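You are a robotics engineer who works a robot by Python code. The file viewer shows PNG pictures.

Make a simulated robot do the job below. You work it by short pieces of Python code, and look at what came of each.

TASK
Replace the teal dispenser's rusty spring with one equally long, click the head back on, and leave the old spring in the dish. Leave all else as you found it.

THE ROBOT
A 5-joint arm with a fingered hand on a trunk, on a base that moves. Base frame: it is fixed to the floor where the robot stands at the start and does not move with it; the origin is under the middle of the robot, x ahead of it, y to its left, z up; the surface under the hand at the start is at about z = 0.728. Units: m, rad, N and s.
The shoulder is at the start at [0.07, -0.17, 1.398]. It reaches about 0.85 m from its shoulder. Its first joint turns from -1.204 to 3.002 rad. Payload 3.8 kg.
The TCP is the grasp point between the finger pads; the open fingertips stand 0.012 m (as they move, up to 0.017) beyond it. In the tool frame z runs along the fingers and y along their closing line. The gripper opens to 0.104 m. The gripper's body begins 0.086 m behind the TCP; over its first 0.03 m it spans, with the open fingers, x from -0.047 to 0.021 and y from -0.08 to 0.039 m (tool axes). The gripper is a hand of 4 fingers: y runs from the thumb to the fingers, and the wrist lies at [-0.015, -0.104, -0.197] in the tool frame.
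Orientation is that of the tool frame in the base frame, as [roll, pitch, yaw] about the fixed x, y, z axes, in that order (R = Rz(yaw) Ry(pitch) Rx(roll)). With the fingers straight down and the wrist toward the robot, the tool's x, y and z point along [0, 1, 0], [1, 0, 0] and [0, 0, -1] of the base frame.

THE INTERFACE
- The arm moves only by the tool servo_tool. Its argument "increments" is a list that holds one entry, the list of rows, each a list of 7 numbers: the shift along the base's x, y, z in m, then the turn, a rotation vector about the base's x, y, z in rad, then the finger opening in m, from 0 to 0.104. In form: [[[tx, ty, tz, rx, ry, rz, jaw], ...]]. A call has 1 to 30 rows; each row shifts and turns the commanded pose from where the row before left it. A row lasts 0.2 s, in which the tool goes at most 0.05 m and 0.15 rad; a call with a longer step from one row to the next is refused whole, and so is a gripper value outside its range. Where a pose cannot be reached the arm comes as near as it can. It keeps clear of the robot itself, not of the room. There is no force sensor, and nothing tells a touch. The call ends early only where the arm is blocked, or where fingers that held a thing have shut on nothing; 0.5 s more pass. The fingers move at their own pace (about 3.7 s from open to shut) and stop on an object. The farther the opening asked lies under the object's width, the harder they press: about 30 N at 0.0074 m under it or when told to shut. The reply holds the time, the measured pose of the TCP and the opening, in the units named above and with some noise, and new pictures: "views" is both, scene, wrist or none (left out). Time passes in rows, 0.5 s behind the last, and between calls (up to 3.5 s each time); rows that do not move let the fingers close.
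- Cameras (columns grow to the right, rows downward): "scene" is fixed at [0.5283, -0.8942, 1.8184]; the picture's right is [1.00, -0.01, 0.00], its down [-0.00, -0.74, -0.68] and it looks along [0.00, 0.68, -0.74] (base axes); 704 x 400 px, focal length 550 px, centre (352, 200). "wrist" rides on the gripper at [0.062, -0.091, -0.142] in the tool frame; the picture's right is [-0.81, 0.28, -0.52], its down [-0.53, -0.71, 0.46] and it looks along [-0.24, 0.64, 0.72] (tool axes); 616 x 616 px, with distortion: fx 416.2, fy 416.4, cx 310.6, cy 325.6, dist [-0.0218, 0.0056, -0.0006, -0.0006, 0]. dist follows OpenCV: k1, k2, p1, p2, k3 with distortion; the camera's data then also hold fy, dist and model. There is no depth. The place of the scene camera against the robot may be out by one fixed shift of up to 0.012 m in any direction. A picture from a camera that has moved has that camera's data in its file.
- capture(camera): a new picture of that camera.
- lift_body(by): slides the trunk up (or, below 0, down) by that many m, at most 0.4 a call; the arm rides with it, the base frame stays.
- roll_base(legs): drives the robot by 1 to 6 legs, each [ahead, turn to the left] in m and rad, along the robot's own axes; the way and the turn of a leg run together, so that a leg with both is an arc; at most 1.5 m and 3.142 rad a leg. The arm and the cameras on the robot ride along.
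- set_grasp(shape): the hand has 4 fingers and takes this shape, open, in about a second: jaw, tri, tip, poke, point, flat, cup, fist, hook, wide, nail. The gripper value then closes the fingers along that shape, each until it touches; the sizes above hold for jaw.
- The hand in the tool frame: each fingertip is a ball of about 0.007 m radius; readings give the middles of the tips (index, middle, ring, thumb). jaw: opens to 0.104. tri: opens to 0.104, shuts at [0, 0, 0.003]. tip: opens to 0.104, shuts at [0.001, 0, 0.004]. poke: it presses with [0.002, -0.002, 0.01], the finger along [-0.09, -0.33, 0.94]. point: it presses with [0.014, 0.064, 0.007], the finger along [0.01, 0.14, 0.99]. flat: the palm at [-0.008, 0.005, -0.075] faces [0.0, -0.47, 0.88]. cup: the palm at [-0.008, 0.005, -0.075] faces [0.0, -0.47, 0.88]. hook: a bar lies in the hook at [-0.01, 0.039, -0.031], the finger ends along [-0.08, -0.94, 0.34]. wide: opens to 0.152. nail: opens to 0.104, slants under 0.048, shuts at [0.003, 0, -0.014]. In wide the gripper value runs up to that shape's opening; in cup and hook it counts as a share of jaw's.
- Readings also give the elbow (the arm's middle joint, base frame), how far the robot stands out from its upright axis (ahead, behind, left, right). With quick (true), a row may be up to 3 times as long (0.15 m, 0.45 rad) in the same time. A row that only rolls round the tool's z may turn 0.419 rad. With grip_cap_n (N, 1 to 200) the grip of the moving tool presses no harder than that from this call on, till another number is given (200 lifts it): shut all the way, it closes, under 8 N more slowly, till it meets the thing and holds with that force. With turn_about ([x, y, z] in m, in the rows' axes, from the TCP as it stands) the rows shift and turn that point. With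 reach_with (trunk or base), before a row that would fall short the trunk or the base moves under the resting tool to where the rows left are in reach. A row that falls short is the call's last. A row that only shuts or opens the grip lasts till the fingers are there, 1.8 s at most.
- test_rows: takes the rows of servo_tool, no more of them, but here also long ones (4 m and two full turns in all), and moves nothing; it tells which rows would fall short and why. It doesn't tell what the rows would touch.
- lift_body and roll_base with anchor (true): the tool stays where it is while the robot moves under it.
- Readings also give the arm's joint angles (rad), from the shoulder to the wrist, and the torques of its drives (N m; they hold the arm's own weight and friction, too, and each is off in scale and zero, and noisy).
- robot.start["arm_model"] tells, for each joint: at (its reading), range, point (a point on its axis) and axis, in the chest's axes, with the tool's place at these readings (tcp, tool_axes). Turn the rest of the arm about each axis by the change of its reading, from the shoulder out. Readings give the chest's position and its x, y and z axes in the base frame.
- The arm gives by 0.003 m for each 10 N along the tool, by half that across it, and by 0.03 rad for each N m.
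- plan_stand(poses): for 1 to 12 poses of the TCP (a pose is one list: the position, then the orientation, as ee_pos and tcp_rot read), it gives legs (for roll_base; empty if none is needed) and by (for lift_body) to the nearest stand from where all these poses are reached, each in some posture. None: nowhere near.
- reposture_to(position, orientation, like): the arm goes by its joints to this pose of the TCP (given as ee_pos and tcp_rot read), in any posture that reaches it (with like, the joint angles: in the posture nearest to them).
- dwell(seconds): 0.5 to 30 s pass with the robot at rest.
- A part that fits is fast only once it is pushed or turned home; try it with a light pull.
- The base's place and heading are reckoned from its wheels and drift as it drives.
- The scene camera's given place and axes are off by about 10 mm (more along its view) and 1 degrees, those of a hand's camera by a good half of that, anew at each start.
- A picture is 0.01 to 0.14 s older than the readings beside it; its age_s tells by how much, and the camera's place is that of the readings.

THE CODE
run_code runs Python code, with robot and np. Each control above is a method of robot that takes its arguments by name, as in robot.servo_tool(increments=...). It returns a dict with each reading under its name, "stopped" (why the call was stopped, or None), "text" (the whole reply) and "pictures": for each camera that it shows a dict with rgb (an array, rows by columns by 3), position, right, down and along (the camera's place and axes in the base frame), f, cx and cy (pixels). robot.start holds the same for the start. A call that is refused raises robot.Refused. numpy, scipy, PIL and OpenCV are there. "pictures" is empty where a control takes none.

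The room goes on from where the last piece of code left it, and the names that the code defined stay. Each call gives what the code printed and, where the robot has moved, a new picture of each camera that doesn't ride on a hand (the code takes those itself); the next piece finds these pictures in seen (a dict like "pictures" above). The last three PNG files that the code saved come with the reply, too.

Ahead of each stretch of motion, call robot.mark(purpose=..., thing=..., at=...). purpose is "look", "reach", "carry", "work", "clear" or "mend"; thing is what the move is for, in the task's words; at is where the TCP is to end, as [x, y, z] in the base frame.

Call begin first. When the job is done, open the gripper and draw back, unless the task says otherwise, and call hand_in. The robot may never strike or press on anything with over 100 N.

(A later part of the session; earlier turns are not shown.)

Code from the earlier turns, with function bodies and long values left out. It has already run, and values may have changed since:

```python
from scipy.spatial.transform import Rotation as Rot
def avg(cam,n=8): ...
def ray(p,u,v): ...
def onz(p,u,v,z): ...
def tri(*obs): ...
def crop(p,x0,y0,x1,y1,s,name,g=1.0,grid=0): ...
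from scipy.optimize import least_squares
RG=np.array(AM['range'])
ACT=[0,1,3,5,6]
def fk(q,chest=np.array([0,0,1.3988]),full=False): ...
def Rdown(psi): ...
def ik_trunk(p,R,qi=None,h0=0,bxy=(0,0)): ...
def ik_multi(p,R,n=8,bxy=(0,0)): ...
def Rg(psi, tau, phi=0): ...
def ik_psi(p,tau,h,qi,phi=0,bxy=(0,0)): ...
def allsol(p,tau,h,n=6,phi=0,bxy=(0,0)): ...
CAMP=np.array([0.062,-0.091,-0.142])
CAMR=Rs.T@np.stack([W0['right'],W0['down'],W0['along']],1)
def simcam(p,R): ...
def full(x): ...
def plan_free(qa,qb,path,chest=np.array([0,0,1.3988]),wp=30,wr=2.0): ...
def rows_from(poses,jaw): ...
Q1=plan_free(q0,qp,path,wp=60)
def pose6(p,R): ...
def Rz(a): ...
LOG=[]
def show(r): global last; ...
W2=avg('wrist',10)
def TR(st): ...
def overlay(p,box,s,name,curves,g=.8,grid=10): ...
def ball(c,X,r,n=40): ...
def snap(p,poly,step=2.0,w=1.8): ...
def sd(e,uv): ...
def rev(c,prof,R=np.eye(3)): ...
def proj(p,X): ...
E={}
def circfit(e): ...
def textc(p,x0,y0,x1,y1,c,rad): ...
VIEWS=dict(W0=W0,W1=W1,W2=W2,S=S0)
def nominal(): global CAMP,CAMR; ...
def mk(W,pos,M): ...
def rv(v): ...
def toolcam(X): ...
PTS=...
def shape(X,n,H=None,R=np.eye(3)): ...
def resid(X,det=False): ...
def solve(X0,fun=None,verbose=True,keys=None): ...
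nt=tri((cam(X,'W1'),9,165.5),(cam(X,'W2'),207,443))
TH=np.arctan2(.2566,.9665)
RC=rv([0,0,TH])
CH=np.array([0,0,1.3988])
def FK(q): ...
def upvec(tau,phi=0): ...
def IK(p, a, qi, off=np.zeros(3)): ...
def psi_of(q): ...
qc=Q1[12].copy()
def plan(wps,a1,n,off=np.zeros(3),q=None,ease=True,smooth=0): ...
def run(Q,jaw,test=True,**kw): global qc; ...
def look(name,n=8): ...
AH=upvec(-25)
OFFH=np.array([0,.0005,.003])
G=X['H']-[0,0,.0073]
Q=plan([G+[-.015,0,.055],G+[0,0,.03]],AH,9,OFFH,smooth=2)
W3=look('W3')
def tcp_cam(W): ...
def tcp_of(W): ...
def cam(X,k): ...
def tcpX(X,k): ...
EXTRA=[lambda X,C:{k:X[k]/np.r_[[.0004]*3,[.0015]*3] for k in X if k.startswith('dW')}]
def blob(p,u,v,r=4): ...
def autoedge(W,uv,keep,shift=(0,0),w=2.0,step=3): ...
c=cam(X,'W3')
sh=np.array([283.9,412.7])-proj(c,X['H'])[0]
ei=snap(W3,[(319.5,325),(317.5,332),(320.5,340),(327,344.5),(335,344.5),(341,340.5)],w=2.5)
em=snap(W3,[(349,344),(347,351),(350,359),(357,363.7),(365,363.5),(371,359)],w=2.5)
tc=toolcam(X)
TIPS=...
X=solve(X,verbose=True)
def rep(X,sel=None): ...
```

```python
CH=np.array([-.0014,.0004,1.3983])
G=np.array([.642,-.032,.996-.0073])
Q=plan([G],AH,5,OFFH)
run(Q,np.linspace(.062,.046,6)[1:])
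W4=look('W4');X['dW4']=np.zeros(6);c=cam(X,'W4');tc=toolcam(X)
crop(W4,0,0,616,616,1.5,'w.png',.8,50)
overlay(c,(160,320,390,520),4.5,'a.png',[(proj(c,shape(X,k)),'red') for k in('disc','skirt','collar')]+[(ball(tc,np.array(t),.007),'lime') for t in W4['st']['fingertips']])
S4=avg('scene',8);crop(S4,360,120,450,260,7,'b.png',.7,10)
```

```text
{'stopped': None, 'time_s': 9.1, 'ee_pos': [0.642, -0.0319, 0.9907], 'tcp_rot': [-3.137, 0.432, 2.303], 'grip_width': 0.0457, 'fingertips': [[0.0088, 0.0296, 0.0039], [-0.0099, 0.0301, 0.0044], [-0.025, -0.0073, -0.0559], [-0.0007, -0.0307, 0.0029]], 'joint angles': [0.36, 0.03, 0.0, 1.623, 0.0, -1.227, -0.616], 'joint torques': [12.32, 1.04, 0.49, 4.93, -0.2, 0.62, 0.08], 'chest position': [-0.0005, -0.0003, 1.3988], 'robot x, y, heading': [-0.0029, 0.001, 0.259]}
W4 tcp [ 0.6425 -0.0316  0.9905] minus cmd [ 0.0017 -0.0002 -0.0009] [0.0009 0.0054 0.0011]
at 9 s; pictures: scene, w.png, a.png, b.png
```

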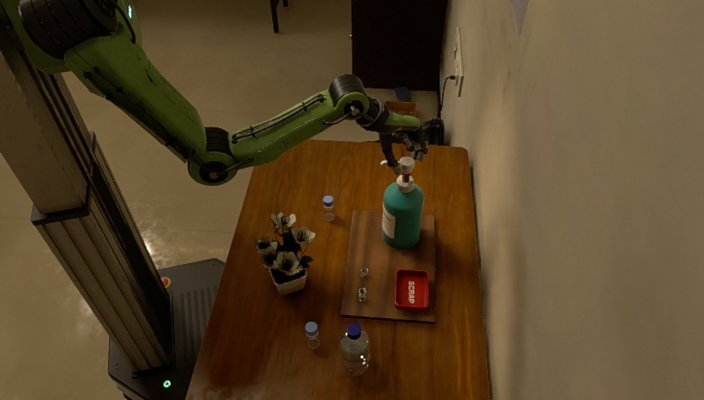

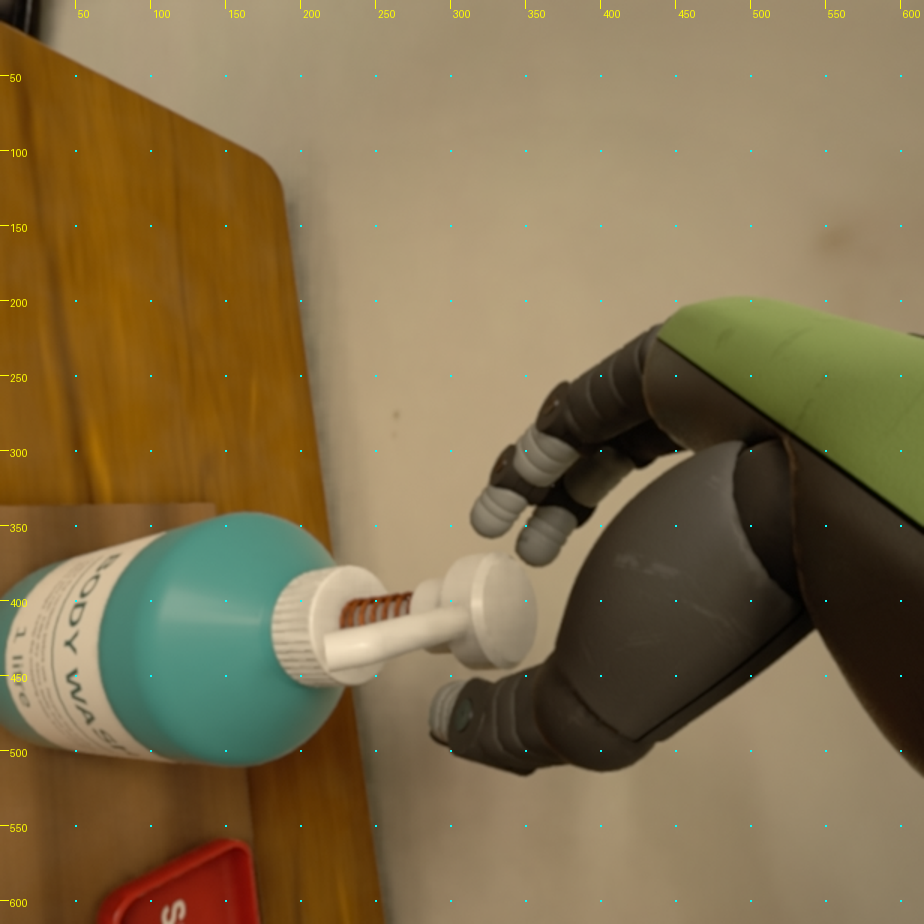

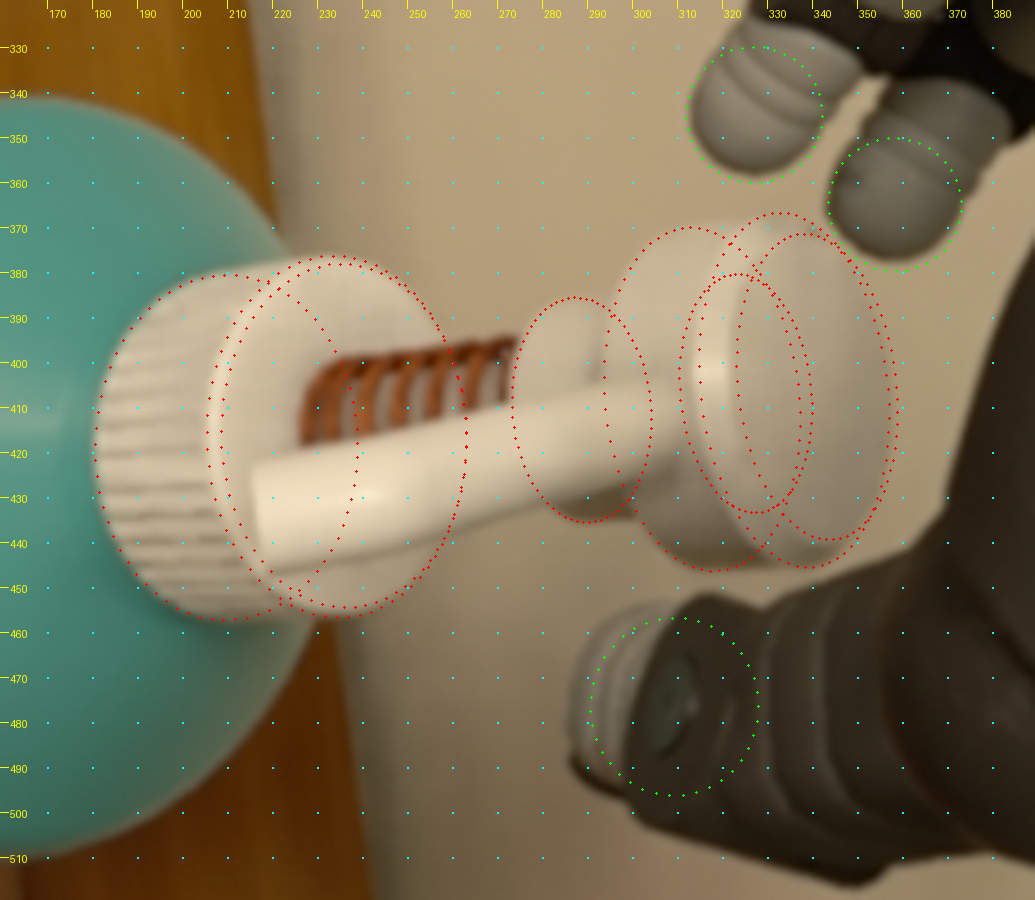

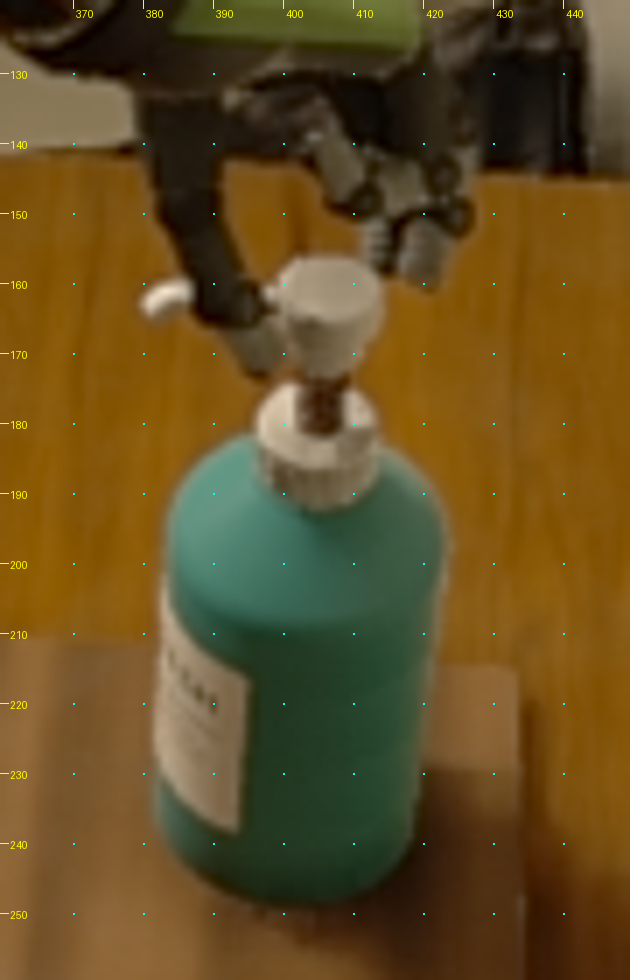

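```python
E['W4','disc']=autoedge(W4,proj(c,shape(X,'disc')),lambda u,v:u>302 or v<382)
E['W4','skirt']=autoedge(W4,proj(c,shape(X,'skirt')),lambda u,v:u<292 and(v<405 or v>433))
E['W4','collar']=autoedge(W4,proj(c,shape(X,'collar')),lambda u,v:not(u>248 and 393<v<443))
PTS['spot'].append(('W4',*blob(W4,264,276),.4));PTS['spot2'].append(('W4',*blob(W4,263.5,288,3),.5))
ei=snap(W4,[(315,337),(313,344),(316,352.5),(323,357.7),(331,358),(338,353)],w=2.5);em=snap(W4,[(345,356),(343.5,363),(346.5,371.5),(353.5,376.5),(362,376.5),(368.5,372)],w=2.5)
print(circfit(ei),circfit(em))
ft=W4['st']['fingertips'];TIPS+=[(ft[0],*circfit(ei)[0],1.2),(ft[1],*circfit(em)[0],1.2)]
def ex_s(X,C):
    p,R=tcpX(X,'W4');ft=np.array(VIEWS['W4']['st']['fingertips'])
    return {'Stips':((proj(C['S'],p+ft[[0,1,3]]@R.T)-[[414,155.7],[419.6,157.6],[397,169.7]])/.6).ravel()}
EXTRA.append(ex_s)
X=solve(X,verbose=False)
for k in('ct','cr','H','disc','skirt','collar','FR','scrap','sLtop'):print(k,X[k])
rep(X,lambda k:k in('tips','Stips','spot','Stop') or 'W4' in k)
p,R=tcpX(X,'W4')
for t in np.array(ft)[[0,1,3]]:
    d=p+R@t-X['H'];print(d,np.hypot(*d[:2]))
print(R.T@(X['H']-[0,0,.0073]-p))
```

```text
(array([327.2455, 344.187 ]), np.float64(14.504997157836296), np.float64(0.09265877928793372)) (array([357.9267, 363.0385]), np.float64(14.701819740829894), np.float64(0.2419531032185027))
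ct [ 0.0048 -0.0004  0.0056]
cr [-0.0011  0.0013  0.0039]
H [ 0.6422 -0.0324  0.9953]
disc [0.016  0.0126 0.0022]
skirt [0.011  0.0278]
collar [0.0194 0.0604 0.0793]
FR [ 0.7034 -0.2745  0.7373]
scrap [ 0.6568 -0.1998  0.7417]
sLtop [ 0.5432 -0.2152  0.772 ]
spot [-0.1  0.1  0.  -0.1 -0.1  0.2  0.2 -0.2]
('W4', 'disc') (52, -0.06, 0.49)
('W4', 'skirt') [-0.1 -0.1 -0.3  0.2  0.2  0.3 -0.3 -0.2  0.1 -0.1 -0.1 -0.1 -0.3]
('W4', 'collar') (67, -0.14, 0.38)
Stop [ 0.2 -1.1 -0.   0.2]
tips (16, -0.06, 0.6)
dW4 [-0.7  0.1  1.  -0.9 -0.2 -0. ]
Stips [-0.7  1.1  0.3  0.2  0.2 -0.2]
[ 0.0179  0.0253 -0.0118] 0.03099468384724232
[ 0.0297  0.0129 -0.0044] 0.0323850020587493
[-0.0216 -0.021  -0.0066] 0.03010318556312137
[ 0.0007 -0.0006  0.0029]
at 9 s; pictures: none, as the robot has not moved
```

```python
G=G+[-.001,-.0003,0]
Q=plan([G],AH,1,OFFH);Q=Q+[Q[-1]]
run(Q,[.040,0.0],grip_cap_n=25)
W5=look('W5');c=cam(X,'W5');tc=toolcam(X)
overlay(c,(160,320,390,520),4.5,'a.png',[(proj(c,shape(X,k)),'red') for k in('disc','skirt','collar')]+[(ball(tc,np.array(t),.007),'lime') for t in W5['st']['fingertips']])
```

```text
{'stopped': None, 'time_s': 11.1, 'ee_pos': [0.6405, -0.0315, 0.9897], 'tcp_rot': [-3.137, 0.432, 2.303], 'grip_width': 0.0225, 'fingertips': [[0.0093, 0.0188, 0.0044], [-0.0091, 0.0194, 0.0039], [-0.0244, -0.0073, -0.0623], [-0.001, -0.0193, 0.0025]], 'joint angles': [0.354, 0.028, 0.0, 1.627, 0.0, -1.227, -0.616], 'joint torques': [13.8, 0.21, 0.46, 5.37, -0.18, 0.79, 0.13], 'chest position': [-0.0005, -0.0005, 1.3988], 'robot x, y, heading': [-0.0029, 0.001, 0.259]}
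W5 tcp [ 0.6406 -0.0311  0.9907] minus cmd [ 0.0008  0.0006 -0.0007] [0.0008 0.0053 0.0018]
at 11 s; pictures: scene, a.png
```

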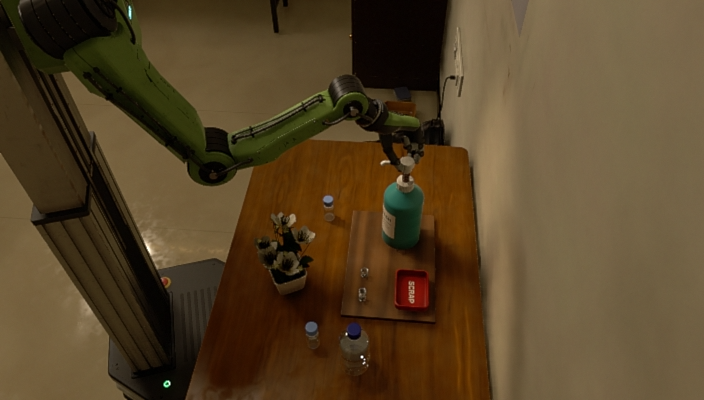

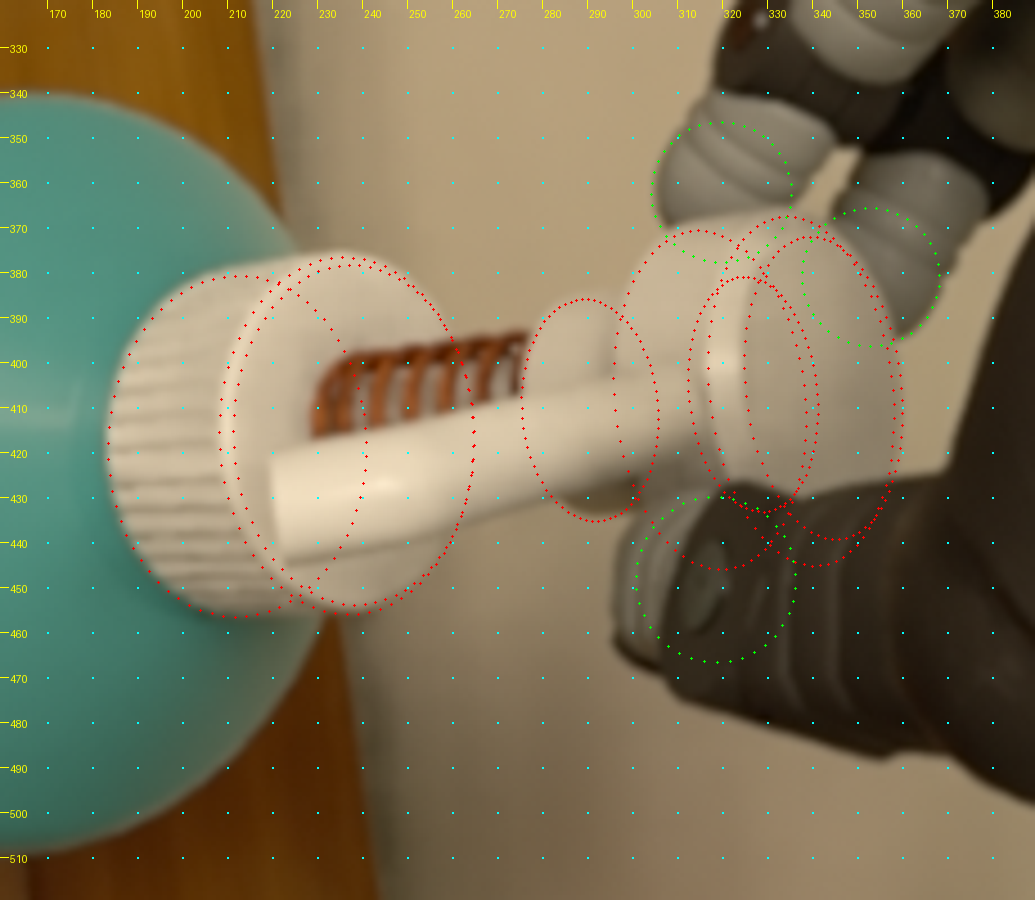

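```python
QG=qc.copy()
robot.mark(purpose='work',thing="dispenser's head",at=(FK(qc)[0]+[0,0,.04]).tolist())
Q=plan([G+[0,0,.016]],AH,6,OFFH,ease=False)
run(Q,0.0)
W6=look('W6');c=cam(X,'W6');tc=toolcam(X)
overlay(c,(130,320,390,520),4,'a.png',[(proj(c,shape(X,k)),'red') for k in('collar',)])
S6=avg('scene',8);crop(S6,360,120,450,260,7,'b.png',.7,10)
```

```text
{'stopped': None, 'time_s': 12.7, 'ee_pos': [0.64, -0.0308, 1.0054], 'tcp_rot': [-3.139, 0.434, 2.299], 'grip_width': 0.0211, 'fingertips': [[0.0095, 0.018, 0.0041], [-0.0081, 0.0196, 0.0039], [-0.0246, -0.0042, -0.0665], [-0.0013, -0.0185, 0.0037]], 'joint angles': [0.367, 0.03, 0.0, 1.665, 0.0, -1.274, -0.616], 'joint torques': [13.21, 1.25, 0.38, 5.34, -0.2, 0.47, 0.11], 'chest position': [-0.0004, -0.0003, 1.3988], 'robot x, y, heading': [-0.0029, 0.001, 0.259]}
W6 tcp [ 0.6401 -0.0322  1.0058] minus cmd [ 0.0004 -0.0005 -0.0016] [-0.0002  0.0024  0.0006]
at 13 s; pictures: scene, a.png, b.png
```

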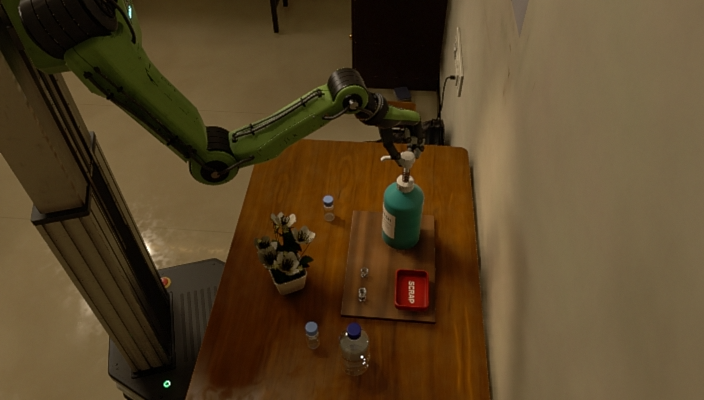

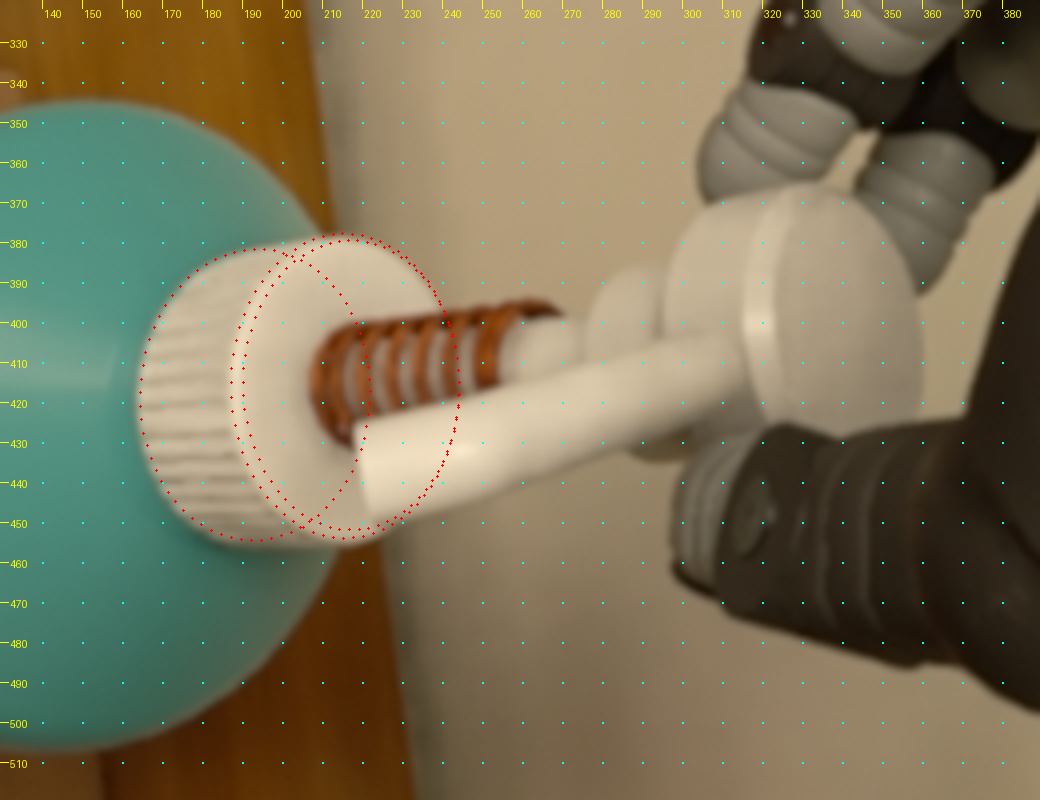

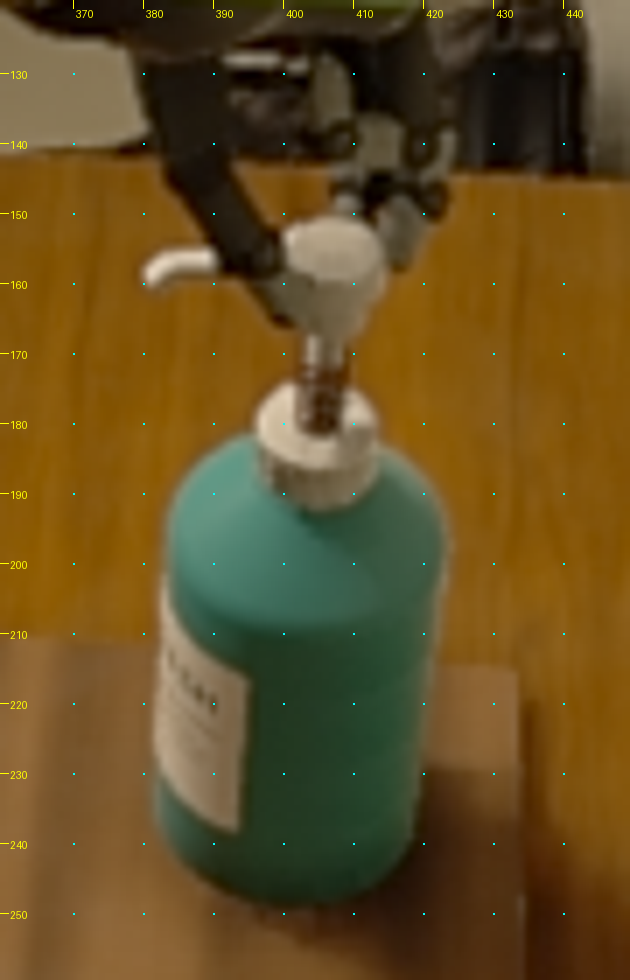

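```python
Q=plan([G+[0,0,.036]],AH,4,OFFH,ease=False)
run(Q,0.0)
W7=look('W7');c=cam(X,'W7');tc=toolcam(X)
crop(c,130,340,390,490,5,'a.png',1.1,10)
S7=avg('scene',8);crop(S7,360,120,450,220,9,'b.png',.8,10)
```

```text
{'stopped': None, 'time_s': 13.9, 'ee_pos': [0.6403, -0.0326, 1.028], 'tcp_rot': [-3.139, 0.435, 2.299], 'grip_width': 0.021, 'fingertips': [[0.0095, 0.018, 0.0041], [-0.0081, 0.0196, 0.0039], [-0.0246, -0.0042, -0.0665], [-0.0009, -0.0201, 0.0031]], 'joint angles': [0.389, 0.03, 0.0, 1.707, 0.0, -1.337, -0.616], 'joint torques': [13.46, 1.47, 0.39, 4.95, -0.18, 0.48, 0.11], 'chest position': [-0.0006, -0.0003, 1.3988], 'robot x, y, heading': [-0.0029, 0.001, 0.259]}
W7 tcp [ 0.6399 -0.0323  1.0273] minus cmd [ 0.0002 -0.0006 -0.0001] [0.0002 0.0017 0.0022]
at 14 s; pictures: scene, a.png, b.png
```

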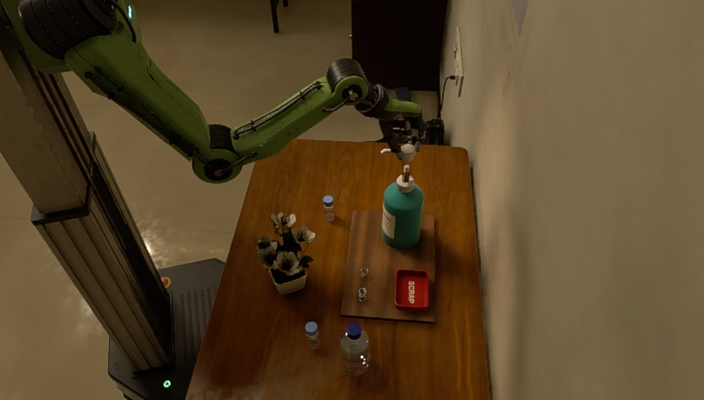

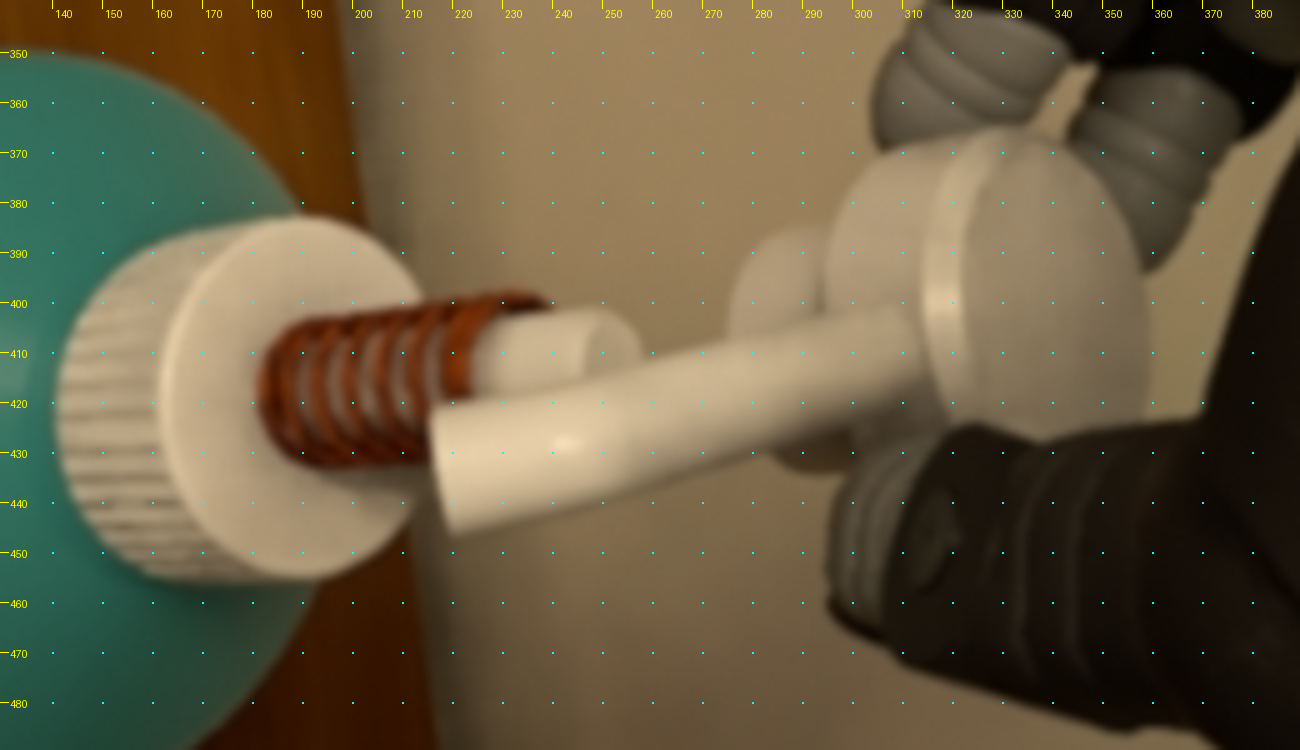

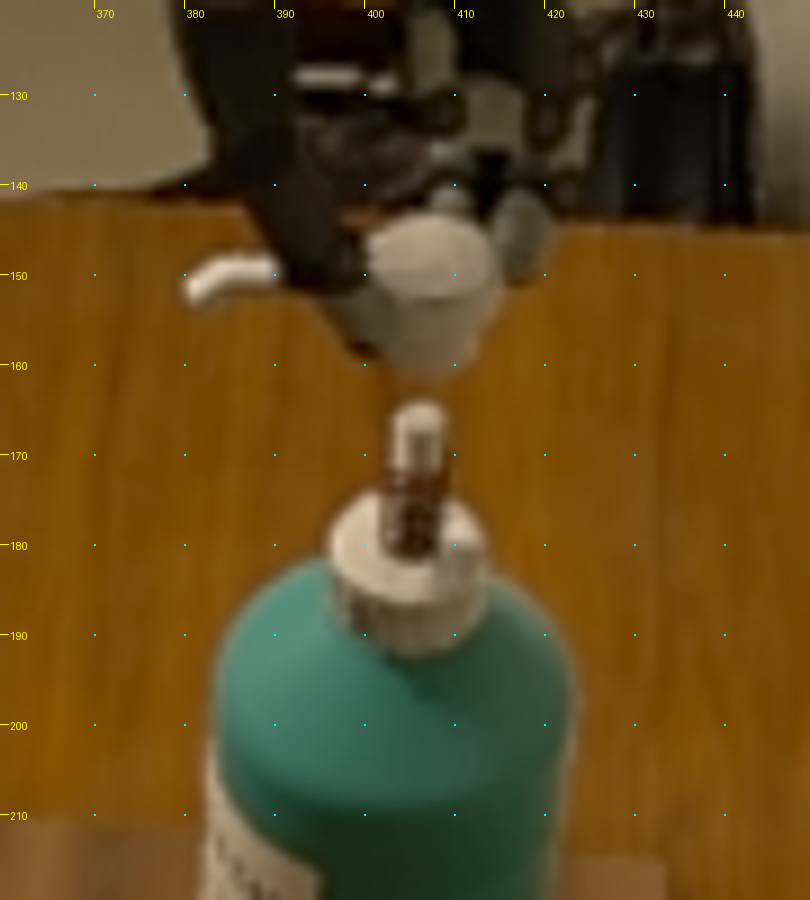

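```python
X['dW7']=np.zeros(6);c=cam(X,'W7')
E['W7','collar']=autoedge(W7,proj(c,shape(X,'collar')),lambda u,v:not(u>205 and 395<v<445))
u,v=proj(c,X['spot'])[0];PTS['spot'].append(('W7',*blob(W7,u,v),.4))
X=solve(X,verbose=False);c=cam(X,'W7');print(X['H'],X['dW7'])
nt=tri((cam(X,'W1'),9,165.5),(cam(X,'W2'),207,443),(cam(X,'W3'),159,440.3),(cam(X,'W4'),217,434.7));NT=nt[0]-X['H'];print(nt,NT)
CT=X['H']-[0,0,X['collar'][1]];print('collar top',CT)
overlay(c,(170,385,280,450),11,'a.png',[(proj(c,rev(CT,[(.0085,.001),(.0085,.030)])),'lime'),(proj(c,rev(CT,[(.0058,.045),(.004,.048)])),'blue')],1.0)
def fit_head(W,keepd,keeps,tip,Ht0,Rt0,name='b.png',it=2,ptilt=.1):
    tc=toolcam(X);Y=dict(t=Ht0.copy(),r=np.zeros(3))
    for i in range(it):
        Rr=rv(Y['r'])@Rt0
        ed=autoedge(W,proj(tc,shape(X,'disc',Y['t'],Rr)),keepd,w=3 if i==0 else 2);es=autoedge(W,proj(tc,shape(X,'skirt',Y['t'],Rr)),keeps,w=3 if i==0 else 2)
        def f(Y):
            Rr=rv(Y['r'])@Rt0
            return np.r_[sd(ed,proj(tc,shape(X,'disc',Y['t'],Rr)))/.6,sd(es,proj(tc,shape(X,'skirt',Y['t'],Rr)))/.6,(proj(tc,Y['t']+Rr@NT)[0]-tip)/.7,(Y['t']-Ht0)/.002,Y['r']/ptilt]
        Y=solve(Y,f,verbose=i==it-1)
    Rr=rv(Y['r'])@Rt0
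    overlay(W,(200,350,380,470),6,name,[(proj(tc,shape(X,k,Y['t'],Rr)),'red') for k in('disc','skirt')]+[(ed,'blue'),(es,'blue'),(proj(tc,Y['t']+Rr@NT),'red')],1)
    return Y['t'],Rr
p5,R5=tcp_of(W5);Ht0=R5.T@(X['H']-p5);print(Ht0)
Ht,Rt=fit_head(W7,lambda u,v:v<421 and(u>303 or v<385),lambda u,v:u<293 and(v<405 or v>431),[217.5,433.7],Ht0,R5.T)
p7,R7=tcpX(X,'W7');print('head axis in world',R7@Rt[:,2],'top',p7+R7@Ht,'bottom',p7+R7@(Ht-.028*Rt[:,2]))
print(proj(cam(X,'S'),np.array([p7+R7@Ht,p7+R7@(Ht+Rt@NT),X['H']+NT])))
```

```text
[ 0.6422 -0.0325  0.9953] [ 0.      0.0002 -0.0002  0.0001  0.     -0.0002]
(array([ 0.5871, -0.0273,  0.9814]), [0.0004, 0.0002, 0.0003, 0.0]) [-0.0551  0.0052 -0.0139]
collar top [ 0.6422 -0.0325  0.935 ]
[-0.0039  0.0003 -0.0033]
t [-0.0025  0.0011 -0.0038] +- [0.0002 0.0003 0.0004]
r [ 0.0072 -0.048  -0.0138] +- [0.0063 0.0065 0.0045]
head axis in world [-0.0266  0.0444  0.9987] top [ 0.6412 -0.0319  1.0317] bottom [ 0.6419 -0.0331  1.0037]
[[407.3214 147.7603]
 [381.0261 152.1533]
 [380.837  163.7341]]
at 14 s; pictures: a.png, b.png
```

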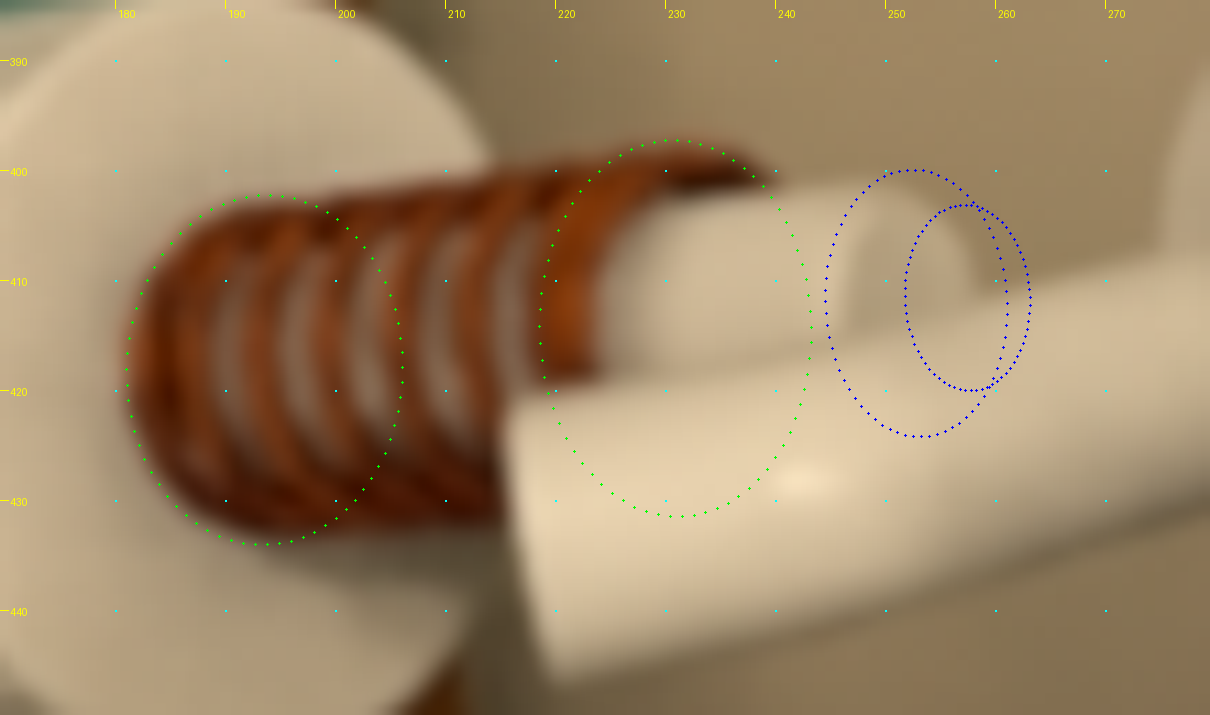

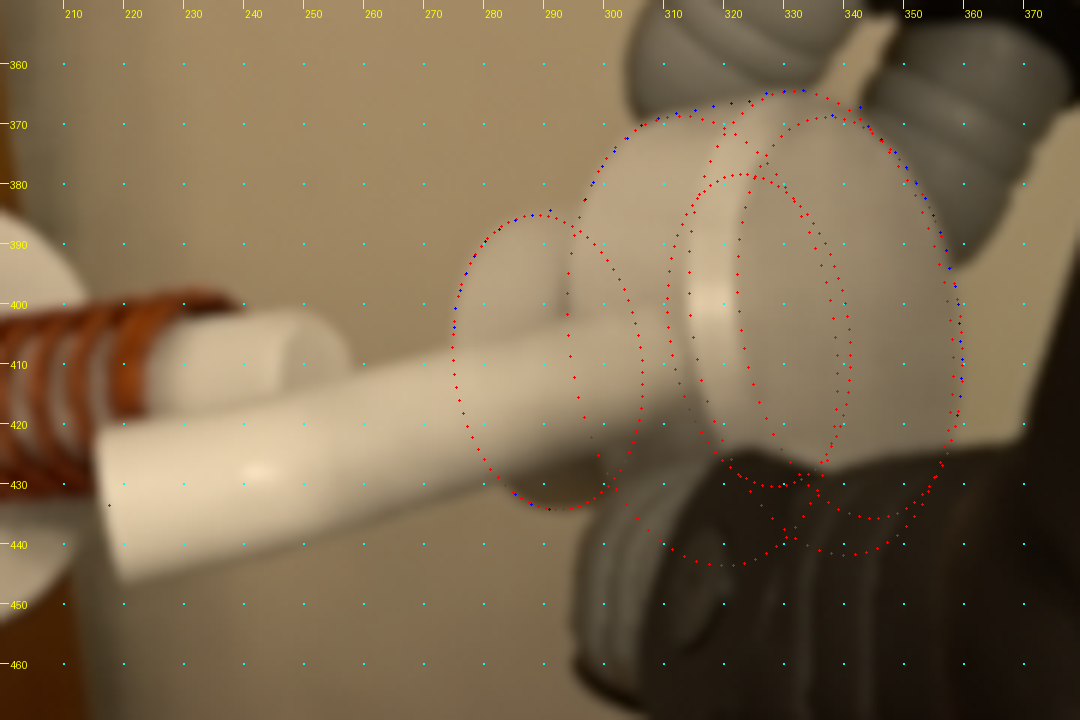

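```python
cs=cam(X,'S');ZB=X['FR'][2]
v2=onz(cs,328.5,216,.729);sS=onz(cs,363.5,274.5,ZB);print(v2,sS,ZB)
FLW=[onz(cs,u,v,z) for u,v in[(283,218),(303,234),(265,244),(267,257),(287,262)] for z in(.85,.885)]+[onz(cs,306,261,.81)]
def handpts(q,op=.046):
    p,R=FK(q);y=op/2+.0075;L=[]
    for x in(.0095,-.0095):L+=[(x,y,.004,.007),(x,y+.014,-.015,.009),(x,.055,-.04,.011),(x,.045,-.065,.011),(x,.03,-.09,.012)]
    L+=[(-.035,.03,-.09,.012),(-.032,.03,-.045,.011),(-.028,.01,-.04,.009),(0,-y,.003,.009),(0,-y-.014,-.02,.011),(0,-.058,-.06,.013),(0,-.05,-.11,.025),(-.013,-.02,-.11,.034),(-.014,-.06,-.14,.036),(-.015,-.08,-.165,.04),(-.015,-.104,-.197,.052),(.066,-.091,-.138,.025)]
    L=np.array(L);P_=p+L[:,:3]@R.T;pts=fk(q,np.zeros(3),True)[2];e,w=CH+RC@pts[3],CH+RC@pts[5]
    F=np.array([w+(e-w)*s for s in np.linspace(.1,1,10)])
    return np.vstack([P_,F]),np.r_[L[:,3],[.048]*10]
def dcyl(P_,c,r,top): return np.hypot(np.maximum(np.hypot(P_[:,0]-c[0],P_[:,1]-c[1])-r,0),np.maximum(P_[:,2]-top,0))
def clear(q,op=.046,extra={}):
    P_,r=handpts(q,op)
    o=dict(disp=np.minimum(dcyl(P_,X['H'],.047,.89),dcyl(P_,X['H'],.03,.91)),flow=np.min([np.linalg.norm(P_-f,axis=1)-.03 for f in FLW],0),v2=dcyl(P_,v2,.015,.80),v1=dcyl(P_,X['vial'],.015,.80),bot=np.minimum(dcyl(P_,X['cap'],.036,.845),dcyl(P_,X['cap'],.016,.87)),sS=dcyl(P_,sS,.009,.76))
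    for k,v in extra.items():o[k]=dcyl(P_,*v)
    return {k:round(float((v-r).min()),3) for k,v in o.items()}
AHh=Rt[:,2];OFFB=Ht-.028*Rt[:,2]
for x,y in[(.54,-.08),(.54,-.06),(.54,-.04),(.54,-.02),(.545,0),(.545,.02),(.555,.03),(.565,.03),(.60,-.245),(.6,-.14)]:
    try:
        q=IK(np.array([x,y,ZB]),AHh,qc,OFFB);print(x,y,q[ACT].round(2),round(psi_of(q)),clear(q))
    except AssertionError as e:print(x,y,'no')
for tau in(-10,0,10):
    q=IK(np.array([.5435,-.215,.76]),upvec(tau),qc,OFFH);print('spring',tau,q[ACT].round(2),round(psi_of(q)),clear(q,.035))
```

```text
[0.4617 0.0412 0.729 ] [ 0.5488 -0.1491  0.7373] 0.7372527311775903
0.54 -0.08 [ 0.06  0.07  1.21 -0.52 -0.49] 37 {'disp': 0.006, 'flow': -0.012, 'v2': 0.084, 'v1': 0.198, 'bot': 0.217, 'sS': 0.042}
0.54 -0.06 [ 0.07  0.03  1.19 -0.52 -0.54] 39 {'disp': 0.008, 'flow': -0.003, 'v2': 0.072, 'v1': 0.216, 'bot': 0.234, 'sS': 0.059}
0.54 -0.04 [ 0.09  0.    1.18 -0.52 -0.58] 41 {'disp': 0.015, 'flow': 0.005, 'v2': 0.062, 'v1': 0.23, 'bot': 0.248, 'sS': 0.076}
0.54 -0.02 [ 0.1  -0.03  1.15 -0.51 -0.63] 43 {'disp': 0.019, 'flow': 0.012, 'v2': 0.052, 'v1': 0.244, 'bot': 0.261, 'sS': 0.094}
0.545 0 [ 0.14 -0.06  1.11 -0.5  -0.67] 45 {'disp': 0.024, 'flow': 0.022, 'v2': 0.045, 'v1': 0.257, 'bot': 0.274, 'sS': 0.111}
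0.545 0.02 [ 0.16 -0.09  1.08 -0.5  -0.71] 47 {'disp': 0.037, 'flow': 0.031, 'v2': 0.03, 'v1': 0.271, 'bot': 0.288, 'sS': 0.128}
0.555 0.03 [ 0.2  -0.09  1.02 -0.48 -0.72] 48 {'disp': 0.038, 'flow': 0.038, 'v2': 0.029, 'v1': 0.279, 'bot': 0.293, 'sS': 0.135}
0.565 0.03 [ 0.24 -0.09  0.97 -0.47 -0.71] 48 {'disp': 0.032, 'flow': 0.041, 'v2': 0.035, 'v1': 0.279, 'bot': 0.292, 'sS': 0.134}
0.6 -0.245 [ 0.22  0.31  0.9  -0.44 -0.13] 17 {'disp': 0.106, 'flow': 0.013, 'v2': 0.176, 'v1': 0.1, 'bot': 0.07, 'sS': 0.083}
0.6 -0.14 [ 0.23  0.17  0.96 -0.46 -0.35] 29 {'disp': 0.002, 'flow': 0.006, 'v2': 0.103, 'v1': 0.17, 'bot': 0.163, 'sS': 0.007}
spring -10 [ 0.05  0.3   1.19 -0.63  0.21] 4 {'disp': 0.11, 'flow': -0.023, 'v2': 0.156, 'v1': 0.095, 'bot': 0.087, 'sS': 0.042}
spring 0 [ 0.04  0.31  1.18 -0.66  0.54] -11 {'disp': 0.13, 'flow': -0.001, 'v2': 0.163, 'v1': 0.1, 'bot': 0.068, 'sS': 0.049}
spring 10 [ 0.02  0.33  1.19 -0.61  0.83] -24 {'disp': 0.128, 'flow': -0.002, 'v2': 0.176, 'v1': 0.085, 'bot': 0.046, 'sS': 0.044}
at 14 s; pictures: none, as the robot has not moved
```

```python
PK=np.array([.558,.02,ZB])
Q=plan([[.56,.02,1.005],PK+[0,0,.16],PK+[0,0,.025]],AHh,13,OFFB,smooth=2)
for q in Q:
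    p,R=FK(q);print((p+R@OFFB).round(3),q[ACT].round(2),clear(q,.025))
Qt=Q+plan([PK-[0,0,.002]],AHh,3,OFFB,q=Q[-1])[1:]
print(robot.test_rows(increments=[rows_from([FK(q) for q in Qt],0)])['text'])
```

```text
[ 0.642 -0.033  1.004] [ 0.39  0.03  1.7  -1.34 -0.61] {'disp': 0.103, 'flow': 0.152, 'v2': 0.273, 'v1': 0.34, 'bot': 0.338, 'sS': 0.281}
[ 0.631 -0.026  1.004] [ 0.37  0.01  1.74 -1.35 -0.64] {'disp': 0.103, 'flow': 0.152, 'v2': 0.266, 'v1': 0.343, 'bot': 0.341, 'sS': 0.281}
[ 0.615 -0.015  1.004] [ 0.33 -0.01  1.8  -1.37 -0.67] {'disp': 0.104, 'flow': 0.154, 'v2': 0.256, 'v1': 0.349, 'bot': 0.346, 'sS': 0.282}
[ 0.595 -0.002  1.005] [ 0.29 -0.05  1.86 -1.4  -0.72] {'disp': 0.109, 'flow': 0.16, 'v2': 0.245, 'v1': 0.358, 'bot': 0.353, 'sS': 0.285}
[0.573 0.011 0.996] [ 0.24 -0.1   1.91 -1.39 -0.78] {'disp': 0.111, 'flow': 0.169, 'v2': 0.227, 'v1': 0.37, 'bot': 0.358, 'sS': 0.281}
[0.561 0.019 0.971] [ 0.18 -0.12  1.89 -1.32 -0.81] {'disp': 0.095, 'flow': 0.169, 'v2': 0.198, 'v1': 0.368, 'bot': 0.353, 'sS': 0.263}
[0.559 0.02  0.939] [ 0.14 -0.12  1.82 -1.22 -0.8 ] {'disp': 0.073, 'flow': 0.159, 'v2': 0.168, 'v1': 0.353, 'bot': 0.342, 'sS': 0.237}
[0.558 0.02  0.907] [ 0.12 -0.11  1.73 -1.11 -0.78] {'disp': 0.052, 'flow': 0.139, 'v2': 0.14, 'v1': 0.338, 'bot': 0.332, 'sS': 0.212}
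[0.558 0.02  0.876] [ 0.11 -0.11  1.63 -1.   -0.77] {'disp': 0.036, 'flow': 0.118, 'v2': 0.113, 'v1': 0.325, 'bot': 0.324, 'sS': 0.189}
[0.558 0.02  0.845] [ 0.11 -0.1   1.53 -0.9  -0.75] {'disp': 0.035, 'flow': 0.101, 'v2': 0.091, 'v1': 0.313, 'bot': 0.316, 'sS': 0.17}
[0.558 0.02  0.818] [ 0.12 -0.09  1.42 -0.8  -0.74] {'disp': 0.03, 'flow': 0.086, 'v2': 0.076, 'v1': 0.304, 'bot': 0.311, 'sS': 0.156}
[0.558 0.02  0.794] [ 0.13 -0.09  1.32 -0.71 -0.72] {'disp': 0.029, 'flow': 0.071, 'v2': 0.062, 'v1': 0.298, 'bot': 0.306, 'sS': 0.146}
[0.558 0.02  0.775] [ 0.15 -0.09  1.23 -0.64 -0.71] {'disp': 0.028, 'flow': 0.058, 'v2': 0.054, 'v1': 0.29, 'bot': 0.298, 'sS': 0.14}
[0.558 0.02  0.762] [ 0.16 -0.08  1.16 -0.59 -0.71] {'disp': 0.028, 'flow': 0.049, 'v2': 0.049, 'v1': 0.283, 'bot': 0.294, 'sS': 0.137}
every row is in reach
fingertips at the last pose, as now bent (base frame): [[0.564, 0.039, 0.751], [0.577, 0.028, 0.758], [0.553, 0.018, 0.829], [0.544, 0.005, 0.755]]
at 14 s; pictures: scene
```

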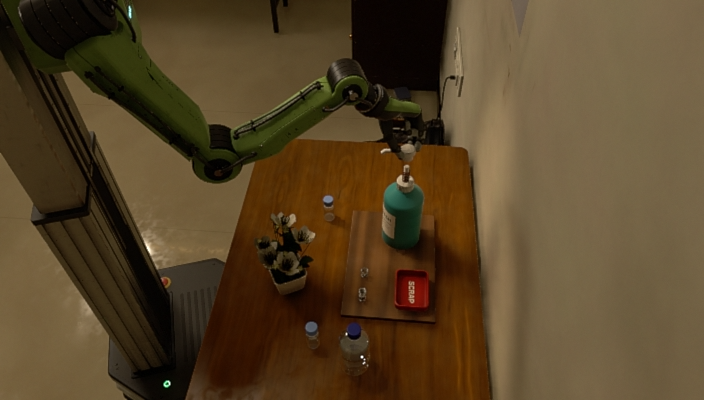

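```python
robot.mark(purpose='carry',thing="dispenser's head",at=FK(Qt[-1])[0].tolist())
run(Q,0.0)
W8=look('W8');X['dW8']=np.zeros(6);c=cam(X,'W8')
line=lambda a,b,n=60:np.array([a+(b-a)*s for s in np.linspace(0,1,n)])
overlay(c,(0,0,616,616),1.7,'w.png',[(proj(c,line(X['NL'],X['FL'])),'red'),(proj(c,line(X['NL'],X['NL']+.3*(X['NR']-X['NL']))),'red')],.7,50)
tc=toolcam(X)
overlay(W8,(180,340,390,480),5,'a.png',[(proj(tc,shape(X,k,Ht,Rt)),'red') for k in('disc','skirt')]+[(proj(tc,Ht+Rt@NT),'red')],1)
S8=avg('scene',8);crop(S8,260,130,450,320,5,'b.png',.7,20)
```

```text
{'stopped': None, 'time_s': 17.1, 'ee_pos': [0.5567, 0.0186, 0.7851], 'tcp_rot': [3.134, 0.382, 2.386], 'grip_width': 0.0214, 'fingertips': [[0.0093, 0.0184, 0.0041], [-0.0096, 0.0176, 0.0028], [-0.0246, -0.0042, -0.0665], [0.0006, -0.0193, 0.0031]], 'joint angles': [0.162, -0.084, 0.0, 1.169, 0.0, -0.593, -0.707], 'joint torques': [9.03, -1.3, 0.32, 5.14, -0.23, 0.42, 0.07], 'chest position': [-0.0006, -0.0003, 1.3988], 'robot x, y, heading': [-0.0029, 0.001, 0.259]}
W8 tcp [0.5567 0.019  0.7852] minus cmd [-0.     -0.0009 -0.0006] [-0.0004  0.0026  0.0002]
at 17 s; pictures: scene, w.png, a.png, b.png
```

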